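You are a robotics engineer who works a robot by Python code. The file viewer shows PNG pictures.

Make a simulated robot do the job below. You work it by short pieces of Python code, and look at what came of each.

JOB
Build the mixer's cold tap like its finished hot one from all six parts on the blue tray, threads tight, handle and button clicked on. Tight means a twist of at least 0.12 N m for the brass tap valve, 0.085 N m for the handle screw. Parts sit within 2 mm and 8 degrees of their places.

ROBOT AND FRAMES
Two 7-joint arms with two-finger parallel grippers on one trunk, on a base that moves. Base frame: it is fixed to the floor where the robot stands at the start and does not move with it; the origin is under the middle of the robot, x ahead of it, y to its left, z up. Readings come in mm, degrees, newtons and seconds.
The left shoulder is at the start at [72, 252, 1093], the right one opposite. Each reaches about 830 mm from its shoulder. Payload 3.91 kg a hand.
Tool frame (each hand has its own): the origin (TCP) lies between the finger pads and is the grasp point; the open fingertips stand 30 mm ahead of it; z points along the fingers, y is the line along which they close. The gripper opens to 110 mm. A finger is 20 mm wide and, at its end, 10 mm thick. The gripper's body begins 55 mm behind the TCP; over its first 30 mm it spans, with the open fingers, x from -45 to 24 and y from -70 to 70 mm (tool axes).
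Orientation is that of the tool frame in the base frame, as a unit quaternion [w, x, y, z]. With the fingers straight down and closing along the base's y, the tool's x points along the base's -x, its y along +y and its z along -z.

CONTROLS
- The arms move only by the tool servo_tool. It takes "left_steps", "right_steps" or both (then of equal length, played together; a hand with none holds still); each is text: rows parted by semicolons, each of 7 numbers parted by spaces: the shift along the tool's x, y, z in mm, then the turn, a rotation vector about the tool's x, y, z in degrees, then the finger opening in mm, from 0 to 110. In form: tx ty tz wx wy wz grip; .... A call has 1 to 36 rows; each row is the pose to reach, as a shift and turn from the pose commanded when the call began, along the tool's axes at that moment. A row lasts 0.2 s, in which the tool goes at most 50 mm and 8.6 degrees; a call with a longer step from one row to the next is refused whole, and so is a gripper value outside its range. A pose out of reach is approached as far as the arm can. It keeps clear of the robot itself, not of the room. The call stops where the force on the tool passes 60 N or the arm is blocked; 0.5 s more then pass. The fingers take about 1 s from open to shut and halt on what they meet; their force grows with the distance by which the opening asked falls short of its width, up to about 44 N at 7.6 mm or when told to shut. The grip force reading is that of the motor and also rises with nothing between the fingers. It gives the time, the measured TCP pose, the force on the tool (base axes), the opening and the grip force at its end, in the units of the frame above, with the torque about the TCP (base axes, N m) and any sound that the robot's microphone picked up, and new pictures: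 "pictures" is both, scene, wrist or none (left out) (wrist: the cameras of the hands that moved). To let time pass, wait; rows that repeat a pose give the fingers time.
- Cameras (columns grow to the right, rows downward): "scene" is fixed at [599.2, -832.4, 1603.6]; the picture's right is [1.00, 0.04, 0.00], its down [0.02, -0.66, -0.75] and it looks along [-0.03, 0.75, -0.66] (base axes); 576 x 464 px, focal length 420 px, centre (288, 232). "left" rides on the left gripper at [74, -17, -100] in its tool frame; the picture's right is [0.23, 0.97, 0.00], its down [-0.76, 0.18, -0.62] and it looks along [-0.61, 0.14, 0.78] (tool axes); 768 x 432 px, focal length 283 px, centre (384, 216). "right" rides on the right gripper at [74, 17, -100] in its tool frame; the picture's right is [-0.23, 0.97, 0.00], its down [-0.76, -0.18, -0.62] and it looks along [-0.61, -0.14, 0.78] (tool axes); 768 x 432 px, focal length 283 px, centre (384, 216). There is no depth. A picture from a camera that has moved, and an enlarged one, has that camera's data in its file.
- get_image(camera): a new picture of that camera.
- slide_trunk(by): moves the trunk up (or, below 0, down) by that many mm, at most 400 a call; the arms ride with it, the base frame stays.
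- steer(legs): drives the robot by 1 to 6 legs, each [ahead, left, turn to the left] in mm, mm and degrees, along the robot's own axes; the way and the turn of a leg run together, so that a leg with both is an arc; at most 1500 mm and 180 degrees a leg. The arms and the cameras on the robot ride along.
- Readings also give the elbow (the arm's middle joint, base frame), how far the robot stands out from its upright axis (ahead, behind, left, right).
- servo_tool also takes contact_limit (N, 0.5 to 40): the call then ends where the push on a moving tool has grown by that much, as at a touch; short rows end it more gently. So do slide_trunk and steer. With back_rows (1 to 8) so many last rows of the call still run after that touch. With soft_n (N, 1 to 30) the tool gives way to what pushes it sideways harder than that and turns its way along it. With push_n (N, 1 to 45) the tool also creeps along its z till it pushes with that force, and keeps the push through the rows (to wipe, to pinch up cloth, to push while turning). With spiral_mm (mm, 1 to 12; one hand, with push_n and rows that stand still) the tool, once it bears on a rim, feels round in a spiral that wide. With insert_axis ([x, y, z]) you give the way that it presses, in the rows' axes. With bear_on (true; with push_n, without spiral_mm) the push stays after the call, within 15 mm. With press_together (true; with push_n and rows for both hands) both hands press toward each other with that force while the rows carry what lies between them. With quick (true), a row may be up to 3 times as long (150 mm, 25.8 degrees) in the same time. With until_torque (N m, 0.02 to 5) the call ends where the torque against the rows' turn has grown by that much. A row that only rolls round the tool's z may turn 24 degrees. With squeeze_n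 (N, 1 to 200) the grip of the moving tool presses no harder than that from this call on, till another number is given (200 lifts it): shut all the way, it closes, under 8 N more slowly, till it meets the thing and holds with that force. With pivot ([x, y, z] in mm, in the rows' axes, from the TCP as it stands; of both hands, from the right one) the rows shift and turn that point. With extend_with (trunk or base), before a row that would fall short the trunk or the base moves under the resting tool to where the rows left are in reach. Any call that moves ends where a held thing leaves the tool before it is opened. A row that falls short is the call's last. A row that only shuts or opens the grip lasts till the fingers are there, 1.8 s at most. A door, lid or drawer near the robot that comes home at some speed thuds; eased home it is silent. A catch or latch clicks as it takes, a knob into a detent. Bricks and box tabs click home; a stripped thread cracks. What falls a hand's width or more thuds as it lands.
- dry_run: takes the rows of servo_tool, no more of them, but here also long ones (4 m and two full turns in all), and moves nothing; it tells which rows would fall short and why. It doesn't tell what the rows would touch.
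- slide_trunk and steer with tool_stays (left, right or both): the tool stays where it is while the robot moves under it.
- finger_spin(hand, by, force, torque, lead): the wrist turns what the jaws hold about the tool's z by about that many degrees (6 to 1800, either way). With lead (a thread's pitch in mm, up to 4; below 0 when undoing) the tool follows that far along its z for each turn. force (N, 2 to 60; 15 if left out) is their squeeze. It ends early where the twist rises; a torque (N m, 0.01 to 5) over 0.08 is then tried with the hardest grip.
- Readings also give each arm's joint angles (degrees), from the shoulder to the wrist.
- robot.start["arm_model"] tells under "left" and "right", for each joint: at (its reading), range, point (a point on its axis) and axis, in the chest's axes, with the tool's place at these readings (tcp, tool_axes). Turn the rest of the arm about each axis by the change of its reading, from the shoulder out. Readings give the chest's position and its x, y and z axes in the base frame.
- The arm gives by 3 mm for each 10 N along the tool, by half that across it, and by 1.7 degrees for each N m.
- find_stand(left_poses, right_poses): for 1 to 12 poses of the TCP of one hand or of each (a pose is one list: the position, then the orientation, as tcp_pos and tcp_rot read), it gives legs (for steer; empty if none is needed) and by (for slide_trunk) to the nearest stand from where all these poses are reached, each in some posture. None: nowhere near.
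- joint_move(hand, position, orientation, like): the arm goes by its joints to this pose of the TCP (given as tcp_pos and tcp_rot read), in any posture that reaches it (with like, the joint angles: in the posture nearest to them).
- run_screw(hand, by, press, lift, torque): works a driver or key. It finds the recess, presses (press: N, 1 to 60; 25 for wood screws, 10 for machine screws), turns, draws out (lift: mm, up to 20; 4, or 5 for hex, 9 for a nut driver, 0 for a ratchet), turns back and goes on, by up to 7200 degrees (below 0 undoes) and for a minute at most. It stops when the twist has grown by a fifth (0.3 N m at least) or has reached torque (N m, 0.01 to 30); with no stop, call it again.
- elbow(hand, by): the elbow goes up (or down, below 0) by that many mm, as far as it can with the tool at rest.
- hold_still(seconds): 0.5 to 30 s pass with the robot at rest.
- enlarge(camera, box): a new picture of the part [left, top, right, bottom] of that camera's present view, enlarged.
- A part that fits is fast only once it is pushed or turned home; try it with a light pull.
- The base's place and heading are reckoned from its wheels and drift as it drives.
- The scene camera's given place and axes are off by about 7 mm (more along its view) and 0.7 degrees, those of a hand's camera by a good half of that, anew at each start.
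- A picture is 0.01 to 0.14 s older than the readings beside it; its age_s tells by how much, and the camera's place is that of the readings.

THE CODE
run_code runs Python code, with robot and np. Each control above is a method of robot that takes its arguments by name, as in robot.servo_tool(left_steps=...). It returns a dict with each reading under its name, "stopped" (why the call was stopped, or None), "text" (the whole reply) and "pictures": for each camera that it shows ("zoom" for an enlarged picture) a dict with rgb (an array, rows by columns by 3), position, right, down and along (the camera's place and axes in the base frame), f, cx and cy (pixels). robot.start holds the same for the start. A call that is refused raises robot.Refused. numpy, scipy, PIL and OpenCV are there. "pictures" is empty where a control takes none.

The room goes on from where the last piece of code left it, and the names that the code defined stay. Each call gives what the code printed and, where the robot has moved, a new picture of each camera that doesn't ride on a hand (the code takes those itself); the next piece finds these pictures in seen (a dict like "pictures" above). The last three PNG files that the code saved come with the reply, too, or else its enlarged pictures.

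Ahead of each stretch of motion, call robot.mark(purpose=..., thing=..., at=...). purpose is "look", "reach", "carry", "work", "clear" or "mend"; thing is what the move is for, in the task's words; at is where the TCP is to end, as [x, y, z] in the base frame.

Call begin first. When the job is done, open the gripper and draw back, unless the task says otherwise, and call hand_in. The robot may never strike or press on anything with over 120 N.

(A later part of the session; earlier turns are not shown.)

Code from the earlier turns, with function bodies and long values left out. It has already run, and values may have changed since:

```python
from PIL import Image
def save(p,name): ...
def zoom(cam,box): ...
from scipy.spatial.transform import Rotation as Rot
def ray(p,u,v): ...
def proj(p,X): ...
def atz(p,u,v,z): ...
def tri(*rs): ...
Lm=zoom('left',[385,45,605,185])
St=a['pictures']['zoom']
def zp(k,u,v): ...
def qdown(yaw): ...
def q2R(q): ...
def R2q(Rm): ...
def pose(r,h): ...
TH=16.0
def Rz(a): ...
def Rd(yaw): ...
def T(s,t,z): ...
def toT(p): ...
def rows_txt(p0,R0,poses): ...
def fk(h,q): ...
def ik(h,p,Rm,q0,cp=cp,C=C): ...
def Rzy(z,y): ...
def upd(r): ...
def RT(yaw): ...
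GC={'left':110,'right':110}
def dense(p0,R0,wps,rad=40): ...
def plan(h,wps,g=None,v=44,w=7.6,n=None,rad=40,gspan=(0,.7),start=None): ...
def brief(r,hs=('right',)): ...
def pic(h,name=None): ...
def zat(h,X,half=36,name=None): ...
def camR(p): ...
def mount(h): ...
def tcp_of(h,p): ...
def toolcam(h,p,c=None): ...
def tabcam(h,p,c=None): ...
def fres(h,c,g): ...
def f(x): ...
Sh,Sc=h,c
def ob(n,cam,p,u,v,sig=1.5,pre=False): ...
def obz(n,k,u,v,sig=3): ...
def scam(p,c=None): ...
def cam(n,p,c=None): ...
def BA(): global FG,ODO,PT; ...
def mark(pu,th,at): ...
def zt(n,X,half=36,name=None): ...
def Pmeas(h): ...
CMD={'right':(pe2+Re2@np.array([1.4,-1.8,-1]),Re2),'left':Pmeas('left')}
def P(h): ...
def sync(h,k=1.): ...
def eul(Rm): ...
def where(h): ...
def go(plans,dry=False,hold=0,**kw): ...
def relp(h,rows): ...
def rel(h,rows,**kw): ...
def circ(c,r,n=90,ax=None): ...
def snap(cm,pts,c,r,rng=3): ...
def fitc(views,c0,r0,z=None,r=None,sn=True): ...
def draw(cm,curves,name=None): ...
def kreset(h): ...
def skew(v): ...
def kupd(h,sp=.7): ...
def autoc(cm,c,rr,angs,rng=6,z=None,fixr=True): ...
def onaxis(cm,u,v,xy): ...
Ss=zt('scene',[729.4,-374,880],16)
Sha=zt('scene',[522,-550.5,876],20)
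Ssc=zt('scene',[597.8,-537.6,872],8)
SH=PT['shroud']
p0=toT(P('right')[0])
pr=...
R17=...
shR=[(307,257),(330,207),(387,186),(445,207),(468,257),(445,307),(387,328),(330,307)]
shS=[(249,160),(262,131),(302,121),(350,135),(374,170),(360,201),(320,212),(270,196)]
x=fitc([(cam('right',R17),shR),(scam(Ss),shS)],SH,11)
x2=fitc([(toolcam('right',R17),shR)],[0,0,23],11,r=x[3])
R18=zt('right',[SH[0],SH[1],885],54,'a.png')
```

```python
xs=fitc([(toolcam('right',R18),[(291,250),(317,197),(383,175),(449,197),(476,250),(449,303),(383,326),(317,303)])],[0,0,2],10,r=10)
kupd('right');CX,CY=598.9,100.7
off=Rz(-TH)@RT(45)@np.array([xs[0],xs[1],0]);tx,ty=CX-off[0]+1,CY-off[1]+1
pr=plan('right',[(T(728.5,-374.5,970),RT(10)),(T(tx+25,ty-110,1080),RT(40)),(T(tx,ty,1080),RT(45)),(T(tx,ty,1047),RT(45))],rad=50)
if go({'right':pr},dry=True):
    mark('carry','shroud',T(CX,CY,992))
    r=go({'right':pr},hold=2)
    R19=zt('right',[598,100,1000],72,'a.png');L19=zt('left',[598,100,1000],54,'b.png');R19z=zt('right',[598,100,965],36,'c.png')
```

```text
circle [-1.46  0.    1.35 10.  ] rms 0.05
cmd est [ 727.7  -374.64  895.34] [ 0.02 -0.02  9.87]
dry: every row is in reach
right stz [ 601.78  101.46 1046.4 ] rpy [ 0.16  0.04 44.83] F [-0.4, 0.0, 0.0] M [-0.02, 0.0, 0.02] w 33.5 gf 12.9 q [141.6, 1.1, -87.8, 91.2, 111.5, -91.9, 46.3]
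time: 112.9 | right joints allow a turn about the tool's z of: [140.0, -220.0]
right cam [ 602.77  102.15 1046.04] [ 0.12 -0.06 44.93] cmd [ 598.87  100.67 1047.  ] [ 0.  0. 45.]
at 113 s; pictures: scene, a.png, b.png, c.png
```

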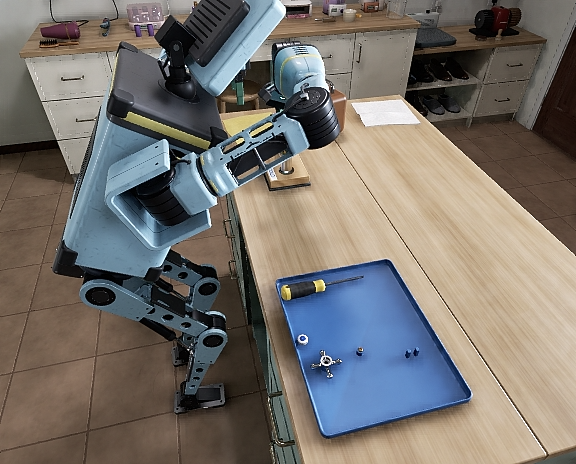

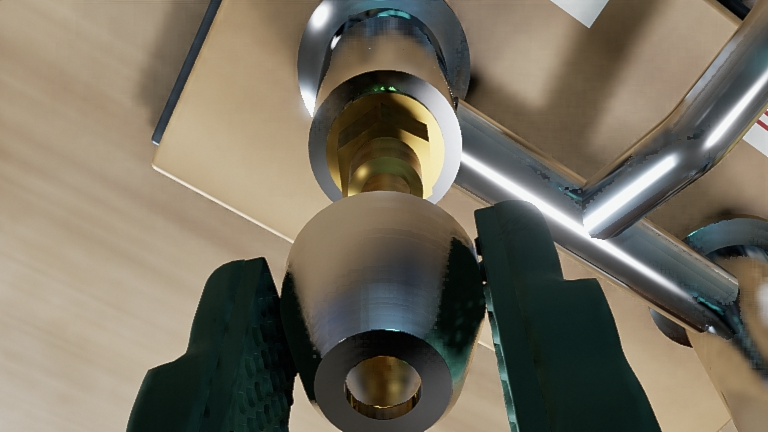

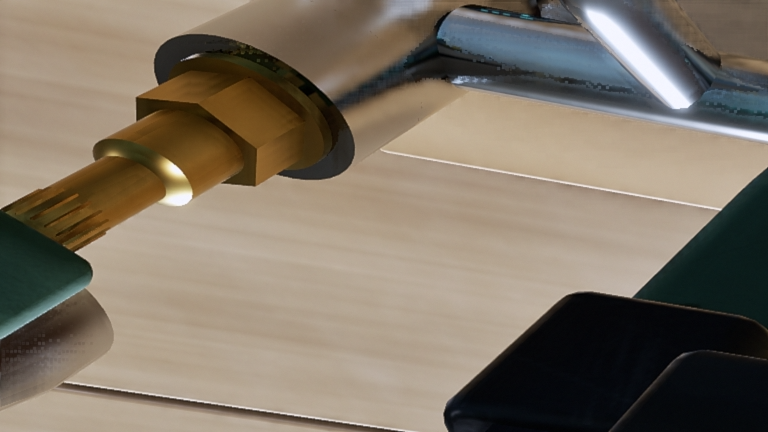

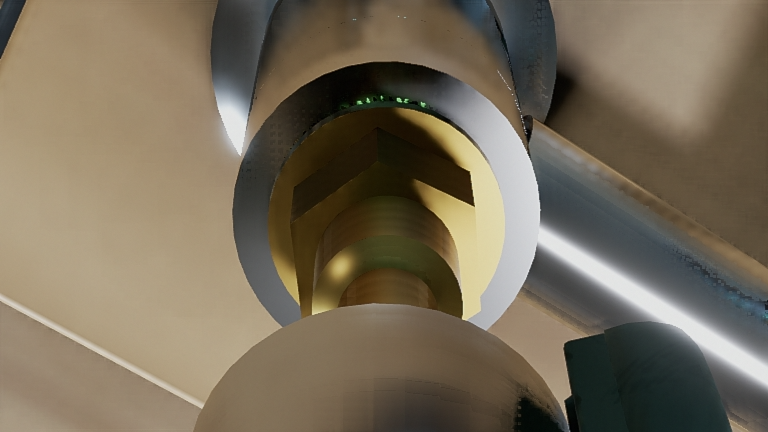

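```python
tc=toolcam('right',R19z)
xr=fitc([(tc,[(233,212),(245,155),(278,105),(330,72),(388,62),(445,74),(497,108),(528,155),(540,212),(528,272),(497,320),(245,272),(275,318)])],[0,0,86],17,r=17)
R19s=zoom('right',[320,160,448,232]);save(R19s,'a.png')
xs=autoc(toolcam('right',R19s),xs[:3],10,range(0,360,15),rng=8)
fitc([(tc,[(203,408),(240,357),(300,320),(340,307),(385,303),(430,309),(480,327),(530,365),(555,400)])],[-1.4,0,32],17,z=xs[2]+31)
fitc([(tc,[(203,408),(240,357),(300,320),(340,307),(385,303),(430,309),(480,327),(530,365),(555,400)])],[-1.4,0,32],17,z=xs[2]+31,r=17.25)
```

```text
circle [ 2.26  1.41 87.2  17.  ] rms 0.03
circle [-1.37  0.03  1.27 10.  ] rms 0.12
circle [-1.4   0.03  1.33 10.  ] rms 0.03
circle [-1.22  0.04 32.33 16.93] rms 0.02
circle [-1.58 -0.05 32.33 17.25] rms 0.07
at 113 s; pictures: a.png
```

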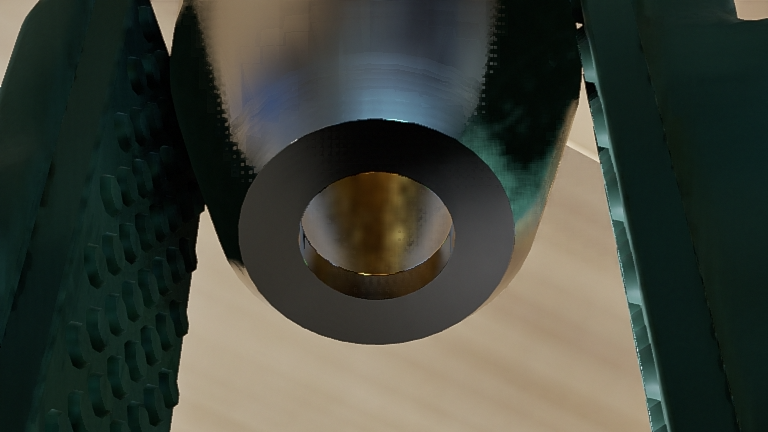

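```python
dx,dy=3.2,1.3
r=rel('right',[[dx*k,dy*k,z,0,0,0,0] for k,z in [(.4,2),(.8,6),(1,11),(1,16),(1,21),(1,26),(1,30.5),(1,34),(1,36)]],contact_limit=5)
R20=zt('right',[598,100,978],54,'a.png')
```

```text
right stz [ 597.56  100.17 1012.6 ] rpy [ 0.16  0.04 44.83] F [-0.3, 0.3, -1.1] M [0.01, 0.0, 0.0] w 33.5 gf 12.9 q [138.6, 1.6, -89.9, 94.7, 108.3, -89.0, 48.5]
time: 115.1 | right joints allow a turn about the tool's z of: [140.0, -220.0]
right cam [ 598.37   98.9  1011.54] [ 0.09  0.1  44.97] cmd [ 595.69   99.33 1011.  ] [ 0.  0. 45.]
at 115 s; pictures: scene, a.png
```

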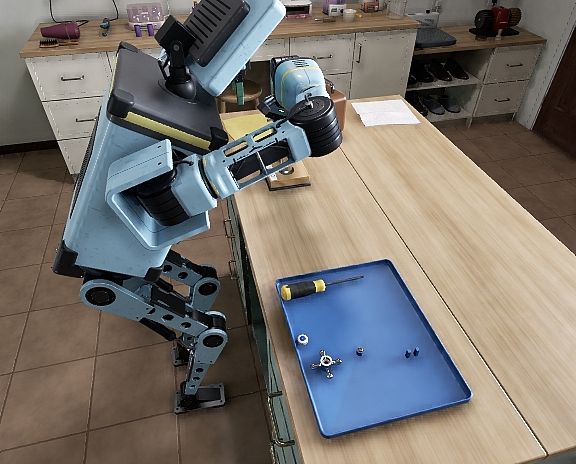

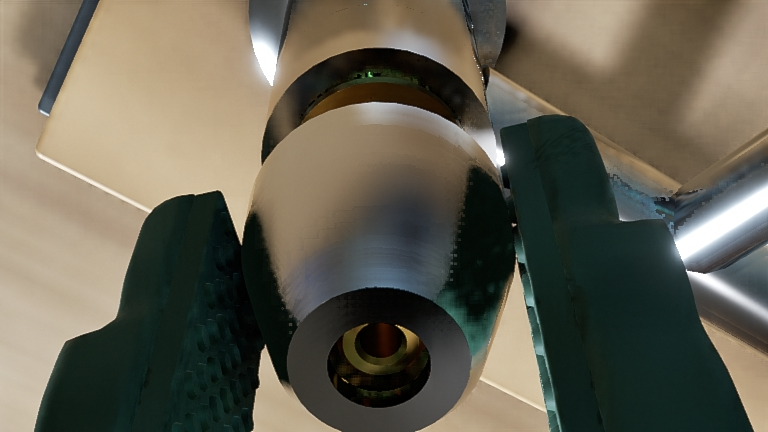

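```python
tc=toolcam('right',R20)
xr=fitc([(tc,[(261,158),(268,122),(290,88),(330,58),(380,47),(430,57),(470,88),(492,122)])],[0,0,52],17,r=17)
sp=atz(tc,381,342,xr[2]-46.5);print(sp)
dx,dy=(xr[:2]+sp[:2])/2-xs[:2];print(dx,dy)
r=rel('right',[[dx*k,dy*k,z,0,0,0,0] for k,z in [(.8,.7),(1,2),(1,4),(1,6.5),(1,9.5),(1,12.5),(1,15.5),(1,18),(1,20),(1,21.5),(1,23)]],contact_limit=5)
R21=zt('right',[598,100,985],54,'a.png');L21=zt('left',[598,100,980],54,'b.png')
```

```text
circle [-1.31  0.21 50.72 17.  ] rms 0.06
[-0.24  0.53  4.22]
0.6308515574098716 0.33597814150178573
right stz [598.53  98.85 994.5 ] rpy [ 0.16  0.04 44.83] F [-0.1, 1.3, -1.3] M [-0.02, 0.04, 0.04] w 33.5 gf 12.7 q [136.9, 1.8, -91.1, 96.0, 106.5, -87.7, 49.2]
time: 117.6 | right joints allow a turn about the tool's z of: [130.0, -220.0] | stopped in row 10 (right hand): the force on the tool changed by as much as was asked; the commanded pose now lies on the row's line, as far along as the tool got
right cam [597.99  98.25 993.74] [ 0.17  0.08 45.05] cmd [598.26  98.55 994.12] [ 0.16  0.06 44.94]
at 118 s; pictures: scene, a.png, b.png
```

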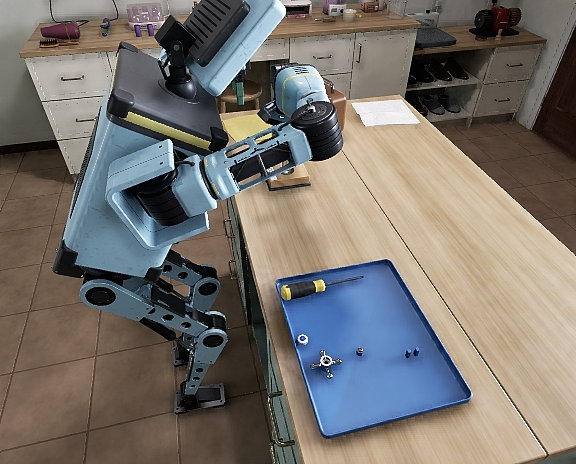

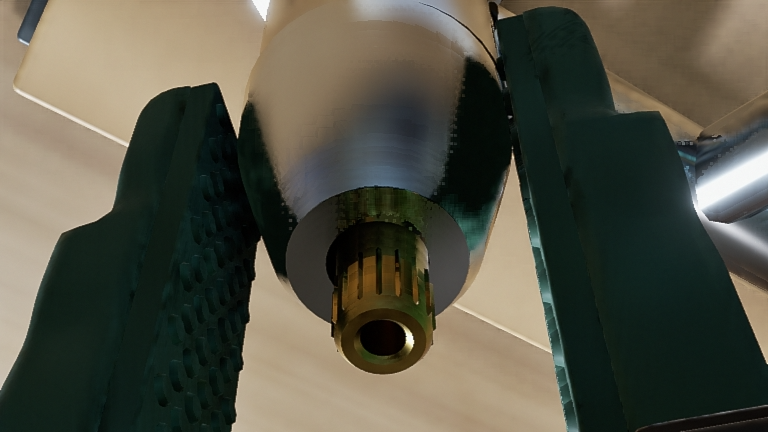

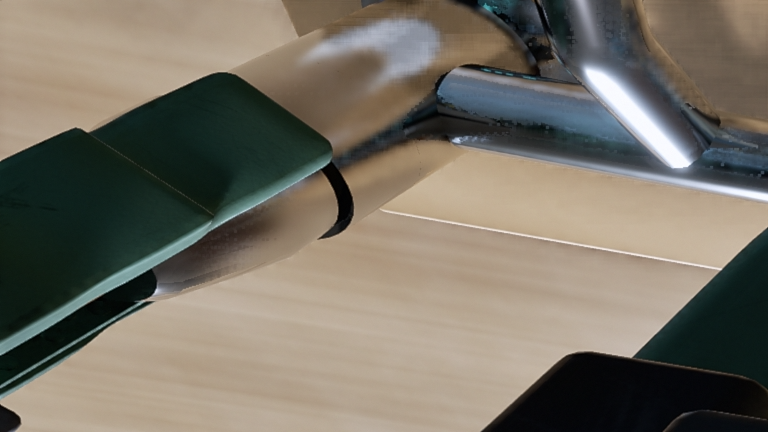

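```python
print([atz(toolcam('right',R21),383,341,z) for z in (-13.5,-12.5,-11.5)])
r=rel('right',[[-.6,.4,.3,0,0,0,0],[-.8,.5,1.2,0,0,0,0],[-.8,.5,2.2,0,0,0,0],[-.8,.5,3,0,0,0,0]],contact_limit=8)
R21=zt('right',[598,100,975],54,'a.png');L21=zt('left',[598,100,980],54,'b.png')
```

```text
[array([ -1.05,   0.9 , -13.5 ]), array([ -1.85,   0.72, -12.5 ]), array([ -2.65,   0.54, -11.5 ])]
right stz [598.18  99.06 993.3 ] rpy [ 0.16  0.04 44.83] F [0.1, 0.7, -0.2] M [0.03, -0.01, -0.01] w 33.8 gf 13.1 q [136.6, 1.6, -91.2, 95.9, 106.3, -87.5, 49.2]
time: 118.8 | right joints allow a turn about the tool's z of: [130.0, -220.0]
right cam [597.51  99.31 991.67] [ 0.21 -0.02 44.93] cmd [598.47  99.47 991.12] [ 0.16  0.06 44.94]
at 119 s; pictures: scene, a.png, b.png
```

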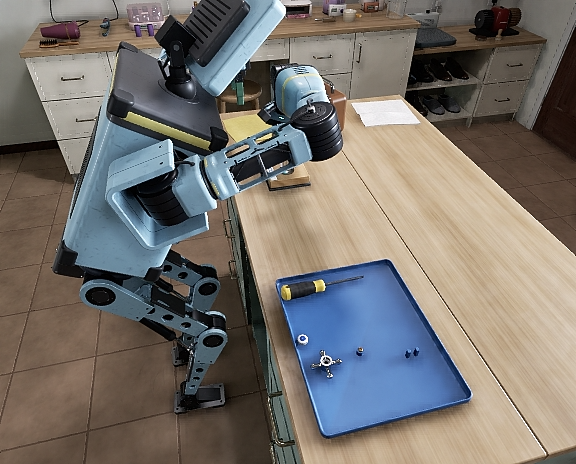

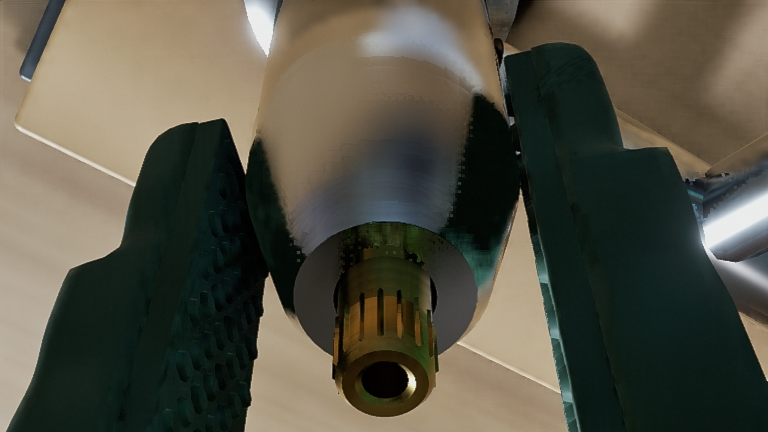

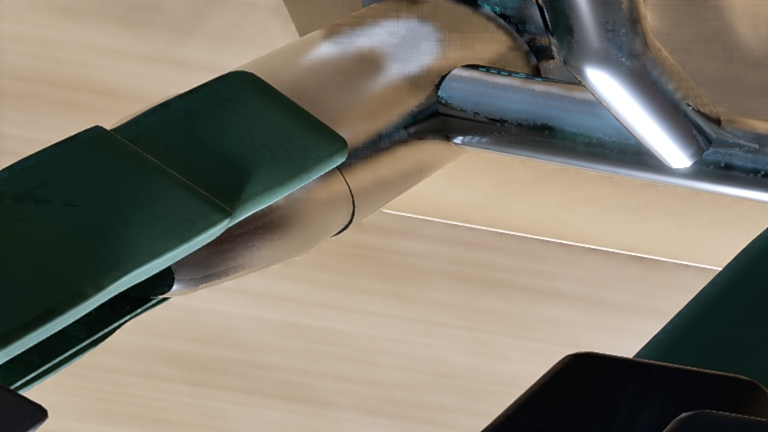

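```python
HN=PT['handle'];ch=scam(Sha)
ang=lambda d:np.round(np.degrees(np.arctan2(d[1],d[0])),1)
for z in (873,875,877):
    e=[atz(ch,*uv,z) for uv in [(145,273),(434,216),(246,116),(333,379)]];print(z,np.mean(e,0),ang(e[1]-e[0]),ang(e[2]-e[3]),np.linalg.norm(e[1]-e[0]))
fitc([(ch,[(227,205),(246,163),(293,146),(340,164),(359,205),(340,246),(293,263),(246,246)])],HN,12,z=885.2)
fitc([(ch,[(245,204),(293,162),(341,204),(293,246)])],HN,9,z=885.2)
print('hole',onaxis(ch,291,229,HN),np.linalg.norm(atz(ch,272,229,879)-atz(ch,310,229,879)))
print('arm w',np.linalg.norm(atz(ch,215,238,875)-atz(ch,220,279,875)),'ball',np.linalg.norm(atz(ch,300,379,875)-atz(ch,366,379,875)))
cl=cam('left',Lm)
for z in (1000,1004):
    e=[atz(cl,*uv,z) for uv in [(589,259),(546,383),(637,321),(497,328)]];print('hot',z,np.mean(e,0),ang(e[1]-e[0]),ang(e[2]-e[3]),np.linalg.norm(e[1]-e[0]))
Rz_=zt('right',[598,100,1001],20,'a.png')
print('hot heights',[onaxis(scam(Sh),*uv,PT['hot'])[2].round(1) for uv in [(228,100),(229,124),(231,187),(233,240)]])
```

```text
873 [ 522.27 -550.8   873.  ] -1.2 89.2 50.704172504229035
875 [ 521.77 -551.94  875.  ] -1.2 89.2 50.56523578052948
877 [ 521.28 -553.08  877.  ] -1.2 89.2 50.426299056829926
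circle [ 521.94 -550.69  885.2    11.02] rms 0.05
circle [ 522.44 -550.6   885.2     7.96] rms 0.05
hole [ 522.32 -550.61  877.43] 6.379085919426501
arm w 7.679933521335509 ball 10.857272999643202
hot 1000 [ 603.48  230.88 1000.  ] 0.0 90.3 49.96647733786636
hot 1004 [ 601.47  228.4  1004.  ] 0.0 90.3 49.30924857371376
hot heights [np.float64(1021.9), np.float64(1017.0), np.float64(1003.8), np.float64(992.6)]
at 119 s; pictures: a.png
```

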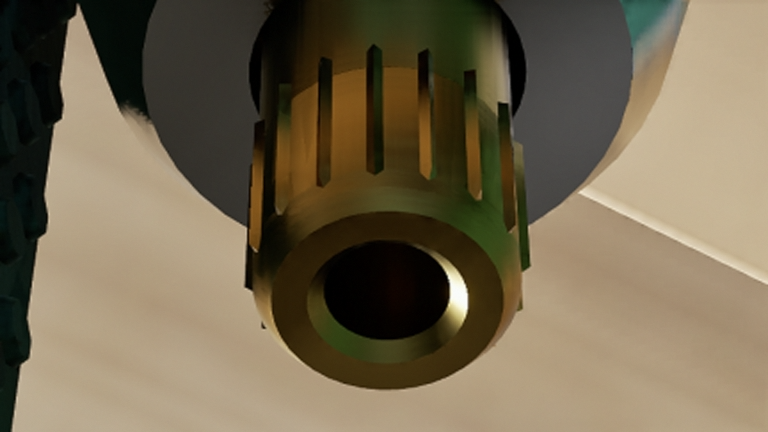

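```python
sync('right',.5);kreset('right');HN=np.array([522.1,-550.7,885.2])
p0=toT(P('right')[0])
mark('clear','shroud',T(p0[0],p0[1],1060))
r=rel('right',[[0,0,0,0,0,0,44]])
pr=plan('right',[(T(p0[0],p0[1],1072),RT(45)),(T(HN[0]+4,HN[1]+40,1005),RT(44)),(T(HN[0],HN[1],965),RT(44)),(T(HN[0],HN[1],925),RT(44))],g=34,rad=30,gspan=(.3,.7))
print(len(pr))
if go({'right':pr},dry=True):
    mark('reach','handle',T(HN[0],HN[1],908))
    r=go({'right':pr},hold=2)
    R22=zt('right',[HN[0],HN[1],880],54,'a.png')
    L22=zt('left',[598,100,982],45,'b.png');S22=zt('scene',[598,150,985],22,'c.png')
```

```text
right stz [598.15  98.96 993.3 ] rpy [ 0.16  0.04 44.83] F [0.7, 0.3, 0.2] M [0.01, 0.0, -0.01] w 43.8 gf 0.0 q [136.6, 1.6, -91.2, 95.9, 106.3, -87.5, 49.2]
time: 119.3 | right joints allow a turn about the tool's z of: [130.0, -220.0]
right cam [597.51  99.33 991.58] [ 0.21 -0.03 44.93] cmd [598.16  99.33 991.8 ] [ 0.17  0.04 44.91]
21
dry: every row is in reach
right stz [ 521.84 -550.98  925.9 ] rpy [-0.16 -0.04 44.16] F [-0.4, -0.2, 0.1] M [-0.04, 0.02, 0.0] w 33.5 gf 0.1 q [128.6, 105.1, -91.5, 112.3, 90.4, -96.6, -36.5]
time: 124.0 | right joints allow a turn about the tool's z of: [200.0, -130.0]
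right cam [ 522.61 -550.54  925.57] [-0.03  0.03 44.1 ] cmd [ 522.1 -550.7  925. ] [ 0.  0. 44.]
at 124 s; pictures: scene, a.png, b.png, c.png
```

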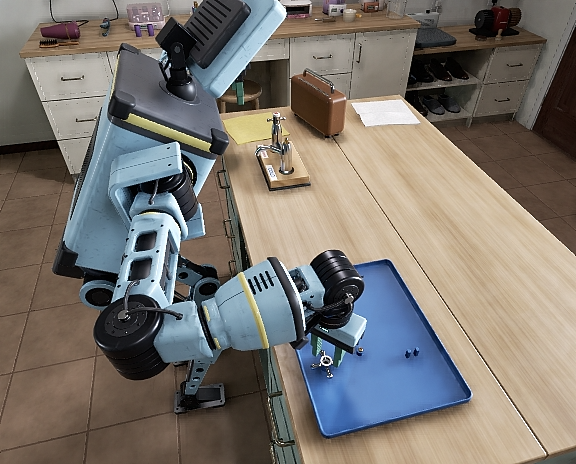

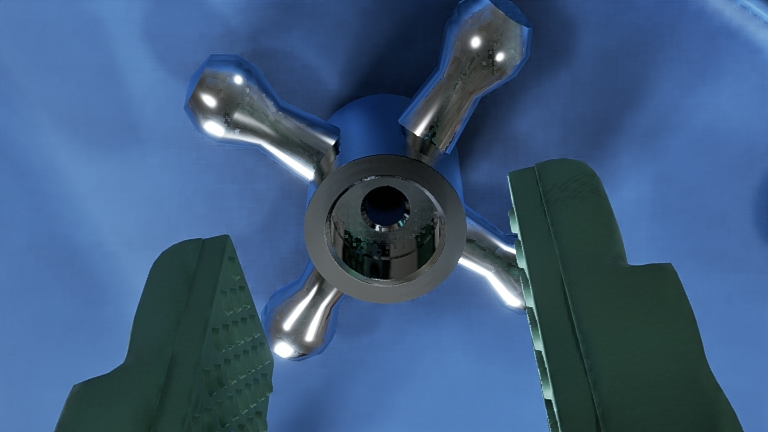

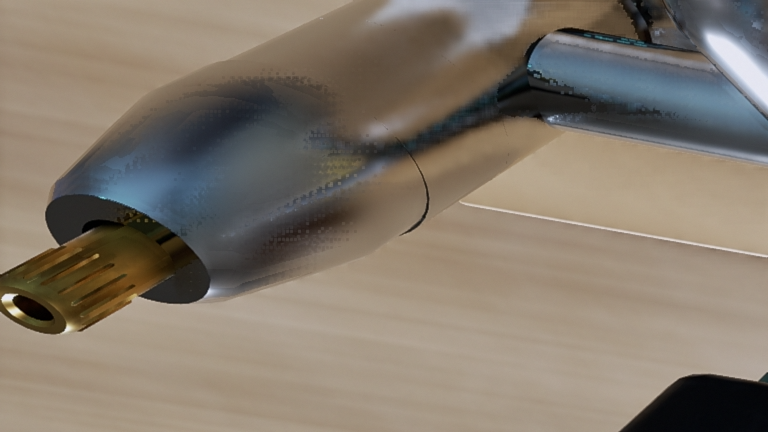

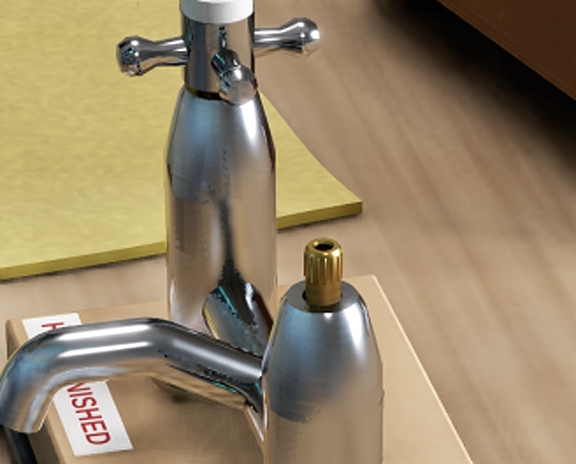

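```python
tc=toolcam('right',R22)
xh=fitc([(tc,[(304,228),(328,176),(385,154),(443,176),(467,228),(443,281),(385,303),(328,281)])],[0,0,41],11,r=11)
print('hole',onaxis(tc,385,207,xh),'bottom',[np.linalg.norm((atz(tc,382,94,z)-xh[:3])[:2]) for z in xh[2]+np.array([20,22,24])])
for z in (11,12,13):
    e=[atz(tc,*uv,xh[2]+z)-xh[:3] for uv in [(226,96),(488,42),(300,322)]];print(e,[ang(x) for x in e])
Rz_=zt('right',[HN[0],HN[1],883],20);Image.fromarray((255*(Rz_['rgb']/255.)**.6).astype(np.uint8)).save('b.png')
```

```text
circle [ 0.35  0.24 40.48 11.  ] rms 0.03
hole [ 0.36  0.2  48.28] bottom [np.float64(11.577113145080967), np.float64(10.855784158544687), np.float64(10.134591060391129)]
[array([ 19.07, -17.48,  11.  ]), array([17.99, 18.08, 11.  ]), array([-16.93, -17.52,  11.  ])] [np.float64(-42.5), np.float64(45.1), np.float64(-134.0)]
[array([ 18.75, -17.7 ,  12.  ]), array([17.67, 18.09, 12.  ]), array([-17.49, -17.74,  12.  ])] [np.float64(-43.3), np.float64(45.7), np.float64(-134.6)]
[array([ 18.43, -17.92,  13.  ]), array([17.34, 18.1 , 13.  ]), array([-18.05, -17.96,  13.  ])] [np.float64(-44.2), np.float64(46.2), np.float64(-135.1)]
at 124 s; pictures: b.png
```

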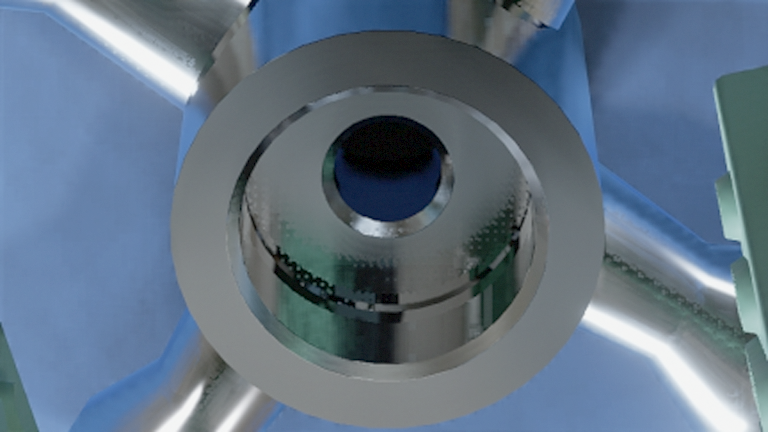

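```python
r=rel('right',[[.2,.1,2.5,0,0,0,30],[.3,.2,7.5,0,0,.4,28],[.3,.2,12.5,0,0,.8,28],[.3,.2,15.5,0,0,.8,28],[.3,.2,17,0,0,.8,28],[.3,.2,17,0,0,.8,0]],squeeze_n=40)
R23=zt('right',[HN[0],HN[1],880],54,'a.png')
xh=autoc(toolcam('right',R23),[0,0,23.5],11,list(range(-60,61,10))+list(range(130,231,10)),rng=10)
```

```text
right stz [ 520.4  -549.11  909.1 ] rpy [ 0.    0.   42.98] F [-0.2, 0.5, 1.1] M [0.03, 0.0, -0.01] w 20.7 gf 43.5 q [127.0, 105.4, -93.3, 112.5, 89.6, -93.3, -35.6]
time: 125.6 | right joints allow a turn about the tool's z of: [200.0, -130.0]
right cam [ 522.49 -549.81  907.58] [-0.05  0.03 43.22] cmd [ 521.75 -550.76  908.  ] [ 0.   0.  43.2]
circle [ 0.51  0.11 22.61 11.  ] rms 0.39
circle [ 0.3   0.03 22.96 11.  ] rms 0.08
at 126 s; pictures: scene, a.png
```

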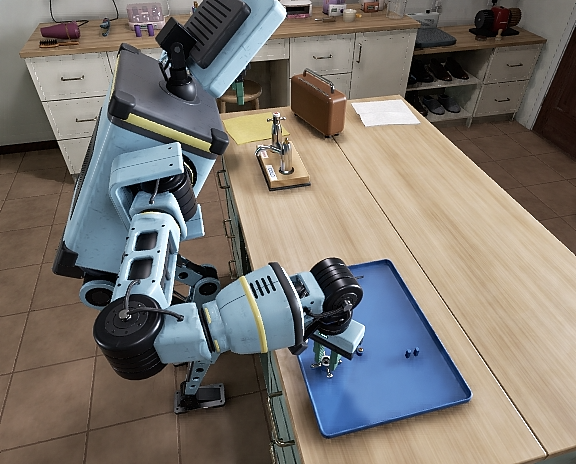

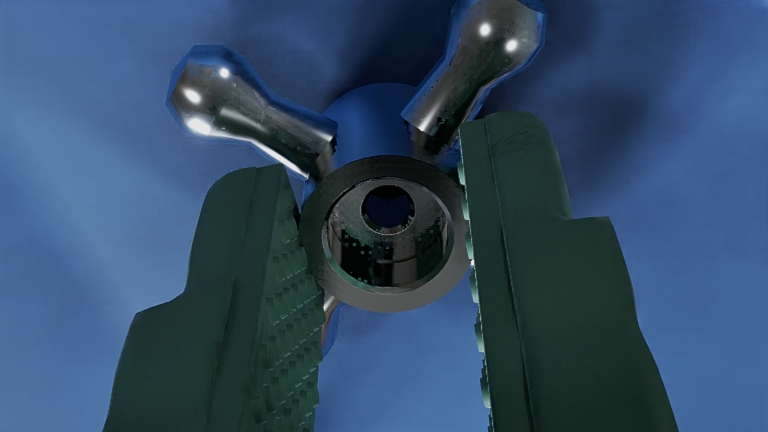

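```python
CX,CY=598.8,100.4
p0=toT(P('right')[0])
pr=plan('right',[(T(p0[0],p0[1],1000),RT(43.2)),(T(CX-12,CY-110,1088),RT(45.3)),(T(CX,CY,1088),RT(45.3)),(T(CX,CY,1060),RT(45.3))],rad=40)
if go({'right':pr},dry=True):
    mark('carry','handle',T(CX,CY,1038))
    r=go({'right':pr},hold=3)
    R24=zt('right',[598,100,1000],54,'a.png');L24=zt('left',[598,100,1005],54,'b.png')
```

```text
dry: every row is in reach
right stz [ 594.97  103.1  1061.1 ] rpy [-0.26  0.02 45.34] F [0.3, -0.2, -0.4] M [0.0, -0.02, -0.03] w 20.7 gf 44.2 q [142.3, 0.6, -85.9, 91.0, 111.9, -93.8, 46.8]
time: 130.3 | right joints allow a turn about the tool's z of: [140.0, -220.0]
right cam [ 595.7   101.6  1059.59] [-0.23 -0.01 45.47] cmd [ 598.8  100.4 1060. ] [ 0.   0.  45.3]
at 130 s; pictures: scene, a.png, b.png
```

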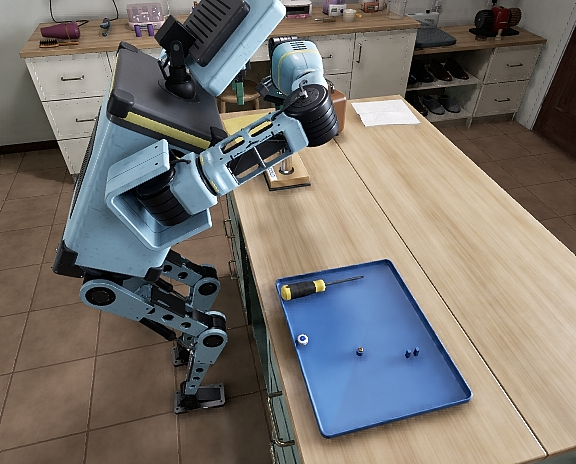

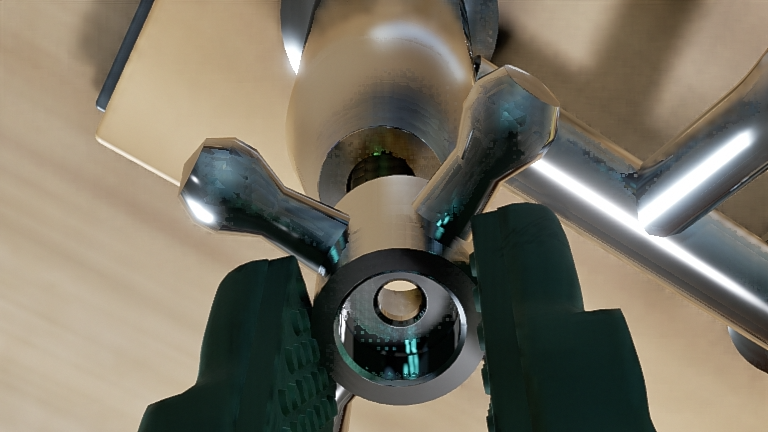

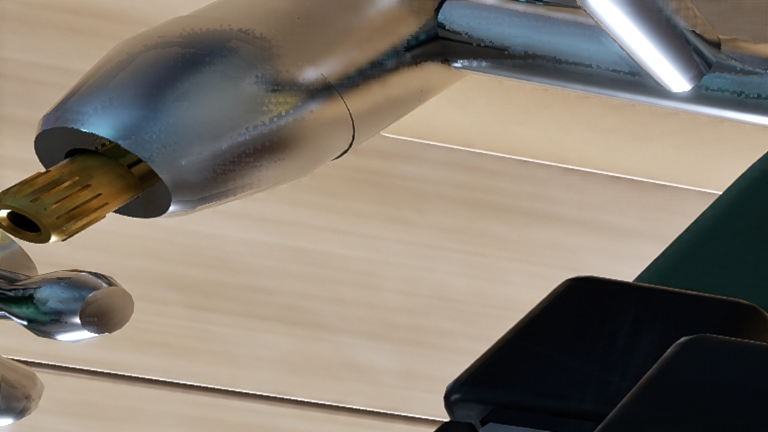

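```python
tc=toolcam('right',R24)
xs=fitc([(tc,[(318,190),(323,163),(340,141),(360,129),(382,125),(405,130),(425,143),(438,160)])],[0,-3,69],10,r=10)
xs2=fitc([(tc,[(318,190),(323,163),(340,141),(360,129),(382,125),(405,130),(425,143),(438,160)])],[0,-3,69],10,z=69.3)
for pc,uv,z,ax in [(R19,(152,167),87.2,(2.26,1.41)),(R20,(35,152),51.2,(-1.3,.2)),(R21,(14,126),32.6,(-1.4,.1))]:
    print(atz(toolcam('right',pc),*uv,z+64.5)[:2]-ax)
print(atz(tc,95,138,100.3+64.5))
xh=autoc(tc,xh[:3],11,list(range(-60,61,10))+list(range(130,231,10)),rng=5)
```

```text
circle [-0.19 -2.9  68.   10.  ] rms 0.14
circle [-0.68 -3.05 69.3  10.06] rms 0.14
[-11.36 -74.66]
[-10.82 -74.29]
[-11.41 -74.87]
[-11.18 -77.02 164.8 ]
circle [ 0.19  0.12 22.95 11.  ] rms 0.23
circle [ 0.07  0.02 23.16 11.  ] rms 0.16
at 130 s; pictures: none, as the robot has not moved
```

```python
r=rel('right',[[-.25,-1.4,1,0,0,0,0],[-.45,-2.7,3,0,0,0,0],[-.45,-2.7,5,0,0,0,0],[-.45,-2.7,6.5,0,0,0,0]],contact_limit=5)
R25=zt('right',[598,100,1000],54,'a.png');L25=zt('left',[598,100,1005],36,'b.png')
```

```text
right stz [ 598.23   99.25 1053.8 ] rpy [-0.26  0.02 45.44] F [0.2, 0.0, -1.8] M [-0.03, 0.0, -0.01] w 20.7 gf 44.5 q [141.5, 1.2, -86.4, 91.4, 111.2, -93.4, 46.4]
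time: 131.5 | right joints allow a turn about the tool's z of: [140.0, -220.0]
right cam [ 600.51  100.22 1053.54] [-0.19  0.01 45.49] cmd [ 601.04   98.82 1053.5 ] [ 0.   0.  45.3]
at 132 s; pictures: scene, a.png, b.png
```

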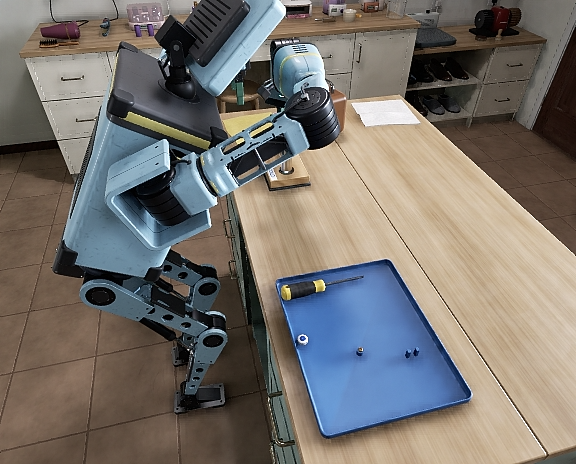

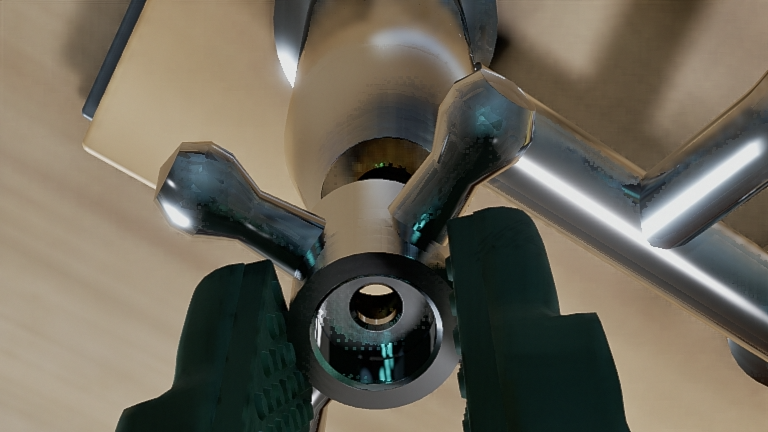

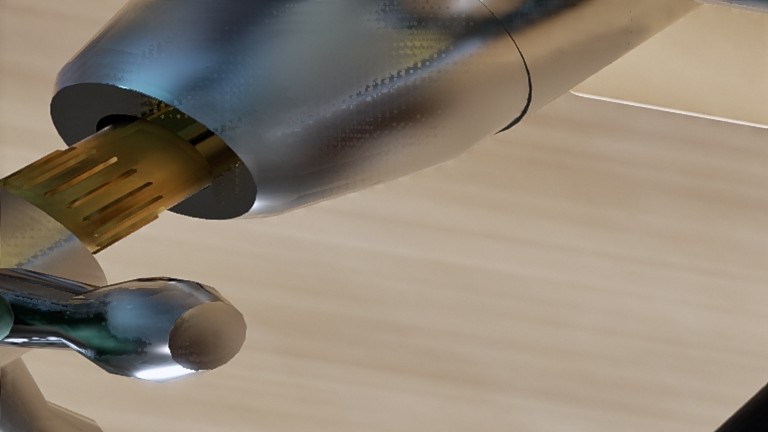

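```python
tc=toolcam('right',R25)
xs2=fitc([(tc,[(321,190),(328,169),(343,151),(362,140),(385,136),(408,140),(428,151)])],[0,0,62],10,z=62,r=10)
e=atz(tc,82,147,93.8+64.5)[:2]-[-11.2,-74.6];print(e)
dx,dy=(e+xs2[:2])/2-[.15,0];print(dx,dy)
r=rel('right',[[dx*k,dy*k,z,0,0,0,0] for k,z in [(.7,.7),(1,2),(1,3.5),(1,5),(1,7),(1,9),(1,11),(1,13),(1,15),(1,17),(1,19)]],contact_limit=8)
R26=zt('right',[598,100,1000],54,'a.png');L26=zt('left',[598,100,1005],36,'b.png')
```

```text
circle [ 0.03  1.71 62.   10.  ] rms 0.08
[0.28 1.89]
0.0056180485894566645 1.801234110158939
right stz [ 598.26  100.8  1037.6 ] rpy [-0.12 -0.2  45.34] F [2.2, -0.3, 0.1] M [0.04, 0.04, -0.01] w 20.7 gf 44.3 q [140.8, 1.1, -87.9, 92.5, 110.4, -91.5, 47.0]
time: 134.5 | right joints allow a turn about the tool's z of: [140.0, -220.0] | heard: snap | stopped in row 11 (right hand): the force on the tool changed by as much as was asked; the commanded pose now lies on the row's line, as far along as the tool got
right cam [ 600.35  101.65 1037.59] [-0.19 -0.1  45.43] cmd [ 599.31  101.22 1037.6 ] [-0.15 -0.15 45.38]
at 134 s; pictures: scene, a.png, b.png
```

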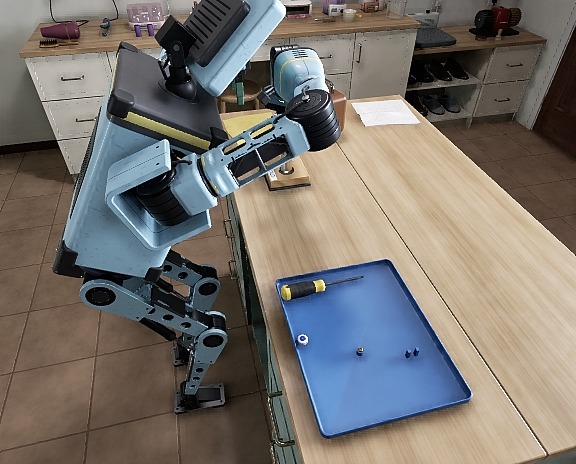

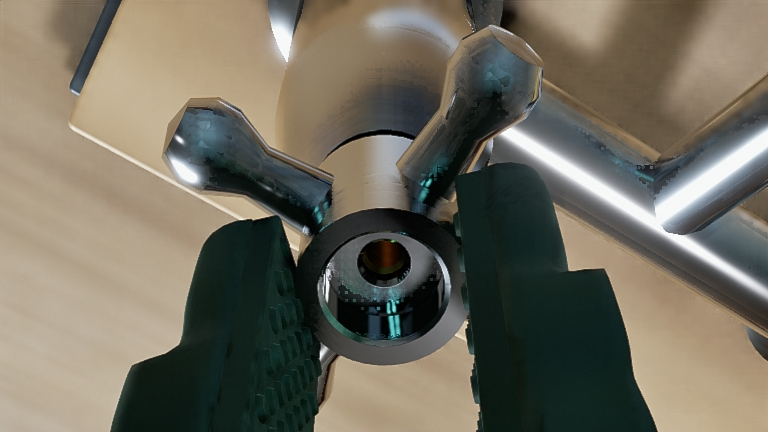

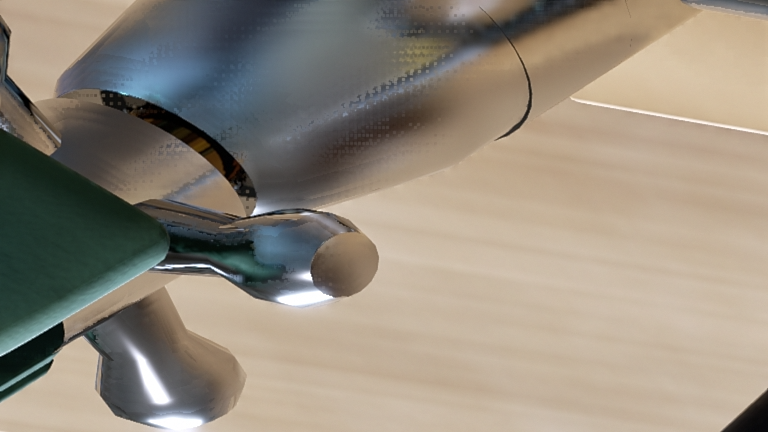

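```python
mark('work','handle',T(CX,CY,1038))
r=rel('right',[[0,0,-z,0,0,0,0] for z in (.5,1,1.5,2,2.5,3,3.5)],contact_limit=3)
L27=zt('left',[598,100,1005],36,'b.png')
```

```text
right stz [ 598.23  100.71 1037.6 ] rpy [-0.12 -0.2  45.34] F [2.1, 0.0, 0.6] M [0.02, 0.0, 0.05] w 20.7 gf 44.3 q [140.8, 1.1, -87.9, 92.5, 110.4, -91.6, 47.0]
time: 135.8 | right joints allow a turn about the tool's z of: [140.0, -220.0] | stopped in row 4 (right hand): the force on the tool changed by as much as was asked; the commanded pose now lies on the row's line, as far along as the tool got
right cam [ 600.28  101.68 1037.61] [-0.2  -0.12 45.43] cmd [ 599.26  101.19 1037.61] [-0.16 -0.16 45.39]
at 136 s; pictures: scene, b.png
```

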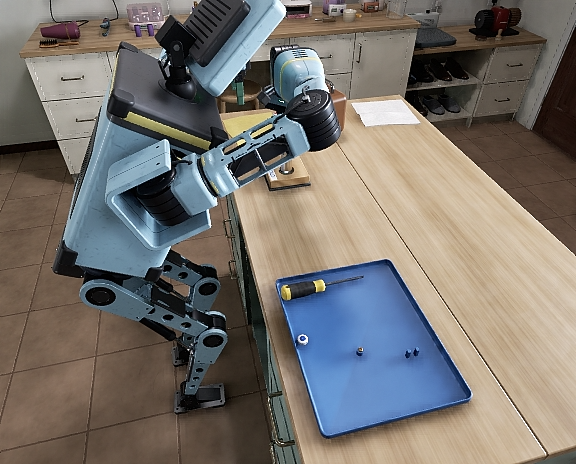

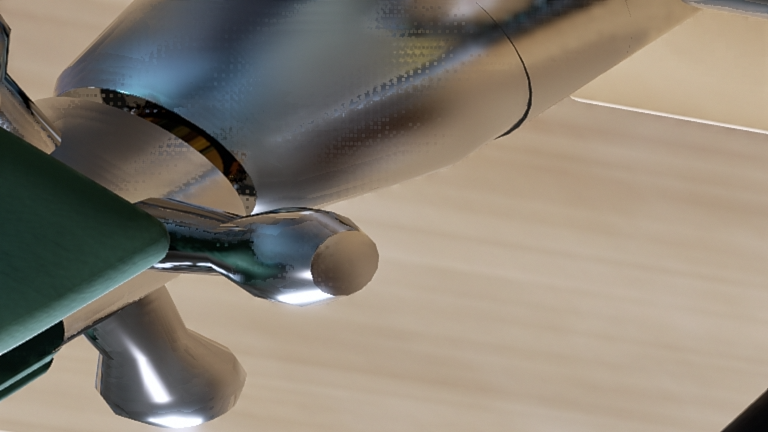

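```python
SC=PT['screw']
p0=toT(P('right')[0]);CMD['right']=(P('right')[0],Rot.from_matrix([P('right')[1],RT(45.3)]).mean().as_matrix())
mark('clear','handle',T(p0[0],p0[1],1075))
r=rel('right',[[0,0,0,0,0,0,30]])
pr=plan('right',[(T(p0[0],p0[1],1080),RT(45)),(T(SC[0],SC[1]+40,1000),RT(45)),(T(SC[0],SC[1],960),RT(45)),(T(SC[0],SC[1],917),RT(45))],g=18,rad=30,gspan=(.3,.7))
print(len(pr))
if go({'right':pr},dry=True):
    mark('reach','handle screw',T(SC[0],SC[1],905))
    r=go({'right':pr},hold=2)
    R28=zt('right',[SC[0],SC[1],876],27,'a.png');S28=zt('scene',[SC[0],SC[1],885],16,'b.png')
    S28b=zt('scene',[598,160,1005],22,'c.png')
```

```text
right stz [ 598.26  100.8  1038.6 ] rpy [-0.12 -0.2  45.34] F [0.2, -0.2, 0.0] M [0.0, -0.02, -0.04] w 30.7 gf 0.0 q [140.8, 1.1, -87.9, 92.7, 110.4, -91.5, 47.2]
time: 136.3 | right joints allow a turn about the tool's z of: [140.0, -220.0]
right cam [ 597.12  100.7  1037.92] [-0.15 -0.06 45.48] cmd [ 599.26  101.19 1037.61] [-0.08 -0.08 45.34]
20
dry: every row is in reach
right stz [ 596.33 -537.91  920.5 ] rpy [-0.21 -0.14 44.93] F [-0.8, -0.1, 0.6] M [0.04, 0.04, 0.0] w 18.3 gf 0.1 q [119.1, 92.3, -85.9, 102.8, 90.6, -92.7, -34.1]
time: 140.8 | right joints allow a turn about the tool's z of: [200.0, -130.0]
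right cam [ 596.62 -536.7   919.04] [-0.17 -0.14 45.06] cmd [ 597.82 -537.6   917.  ] [ 0.  0. 45.]
at 141 s; pictures: scene, a.png, b.png, c.png
```

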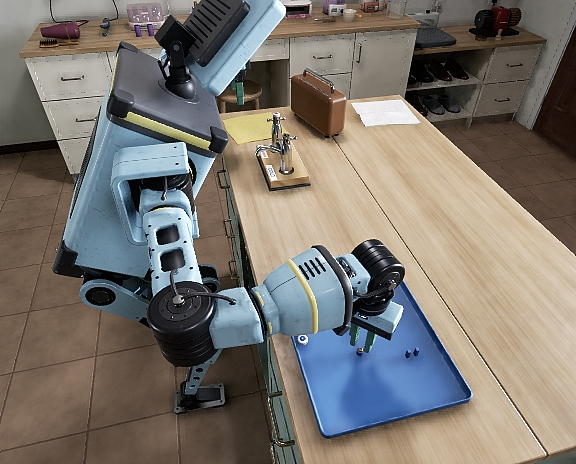

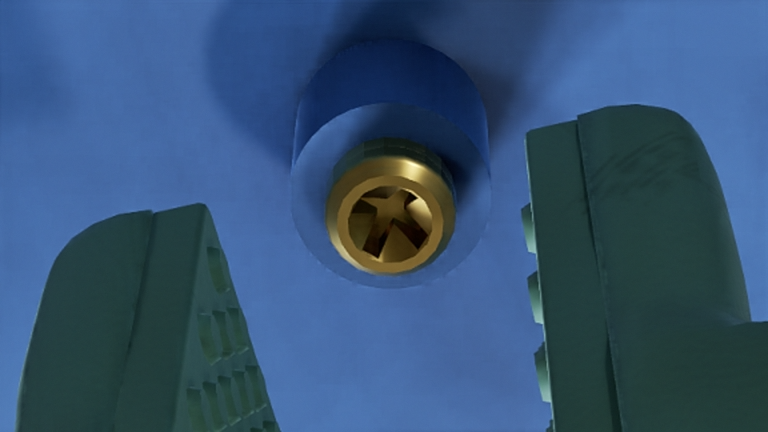

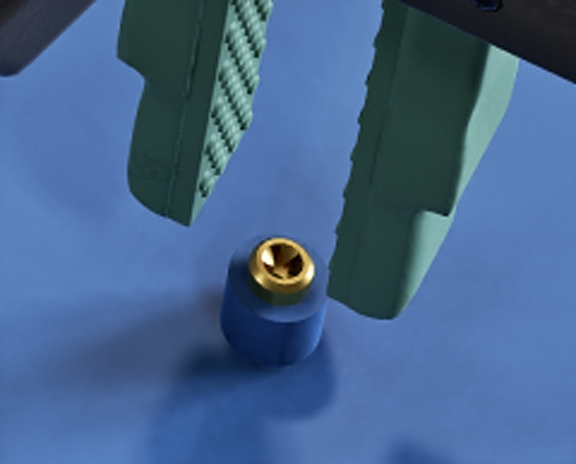

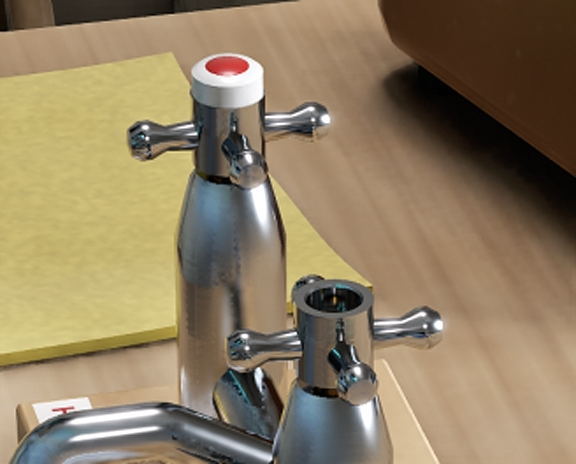

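```python
tc=toolcam('right',R28);cS=scam(Ssc)
hS=[(238,228),(246,205),(352,215),(345,240),(325,258),(293,265),(262,257),(245,243)]
a_=fitc([(cS,hS)],SC,7,z=874)
b_=fitc([(cS,[(261,203),(298,234),(335,203),(272,225),(324,225)])],SC,4.5,z=877)
hR=[(289,195),(300,152),(335,117),(392,101),(445,116),(480,150),(493,195),(478,243),(440,277),(392,289),(340,276),(303,240)]
fitc([(tc,hR)],[0,0,45],7,r=7);fitc([(tc,hR)],[0,0,45],7,z=45.5)
kR=[(326,215),(345,173),(391,155),(438,173),(457,215),(438,258),(391,276),(345,258)]
fitc([(tc,kR)],[0,0,42],4.5,r=4.5,sn=False)
p,Rm=Pmeas('right');c28=scam(S28)
print([proj(c28,toT(p+Rm@np.array([9.75,y,30]))) for y in (10,-10)])
print(tri(ray(cam('right',R28),390,224),ray(c28,283,261)))
print('head bottom',[np.round(atz(tc,391,137,z),2) for z in (44,45,46)],'floor',[atz(tc,391,38,z) for z in (54,56)])
```

```text
circle [ 597.66 -537.83  874.      6.64] rms 0.35
circle [ 597.95 -537.28  877.      4.58] rms 0.01
circle [ 0.05 -0.67 45.53  7.  ] rms 0.06
circle [ 0.06 -0.67 45.5   7.  ] rms 0.06
circle [-0.18 -0.67 43.14  4.5 ] rms 0.01
[array([185.88, 232.43]), array([321.13, 299.04])]
(array([ 598.17, -536.85,  876.41]), [0.44, 0.44])
head bottom [array([ 5.09,  0.56, 44.  ]), array([ 4.66,  0.45, 45.  ]), array([ 4.22,  0.34, 46.  ])] floor [array([ 7.89,  1.2 , 54.  ]), array([ 7.11,  1.  , 56.  ])]
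at 141 s; pictures: none, as the robot has not moved
```

```python
r=rel('right',[[0,-.5*min(1,z/5),z,0,0,0,12] for z in (2,5,8,11,13,14.5,15.5,16.2)],contact_limit=3)
R29=zt('right',[SC[0],SC[1],876],27,'a.png');S29=zt('scene',[SC[0],SC[1],878],12,'b.png')
```

```text
right stz [ 596.83 -537.64  904.1 ] rpy [-0.31 -0.08 44.93] F [-0.5, 0.8, 2.5] M [-0.01, 0.02, 0.04] w 11.5 gf 0.0 q [117.4, 92.2, -86.9, 102.4, 90.0, -89.9, -34.4]
time: 142.6 | right joints allow a turn about the tool's z of: [200.0, -130.0]
right cam [ 597.1  -538.37  903.9 ] [-0.2  -0.03 44.99] cmd [ 598.18 -537.95  900.8 ] [ 0.  0. 45.]
at 143 s; pictures: scene, a.png, b.png
```

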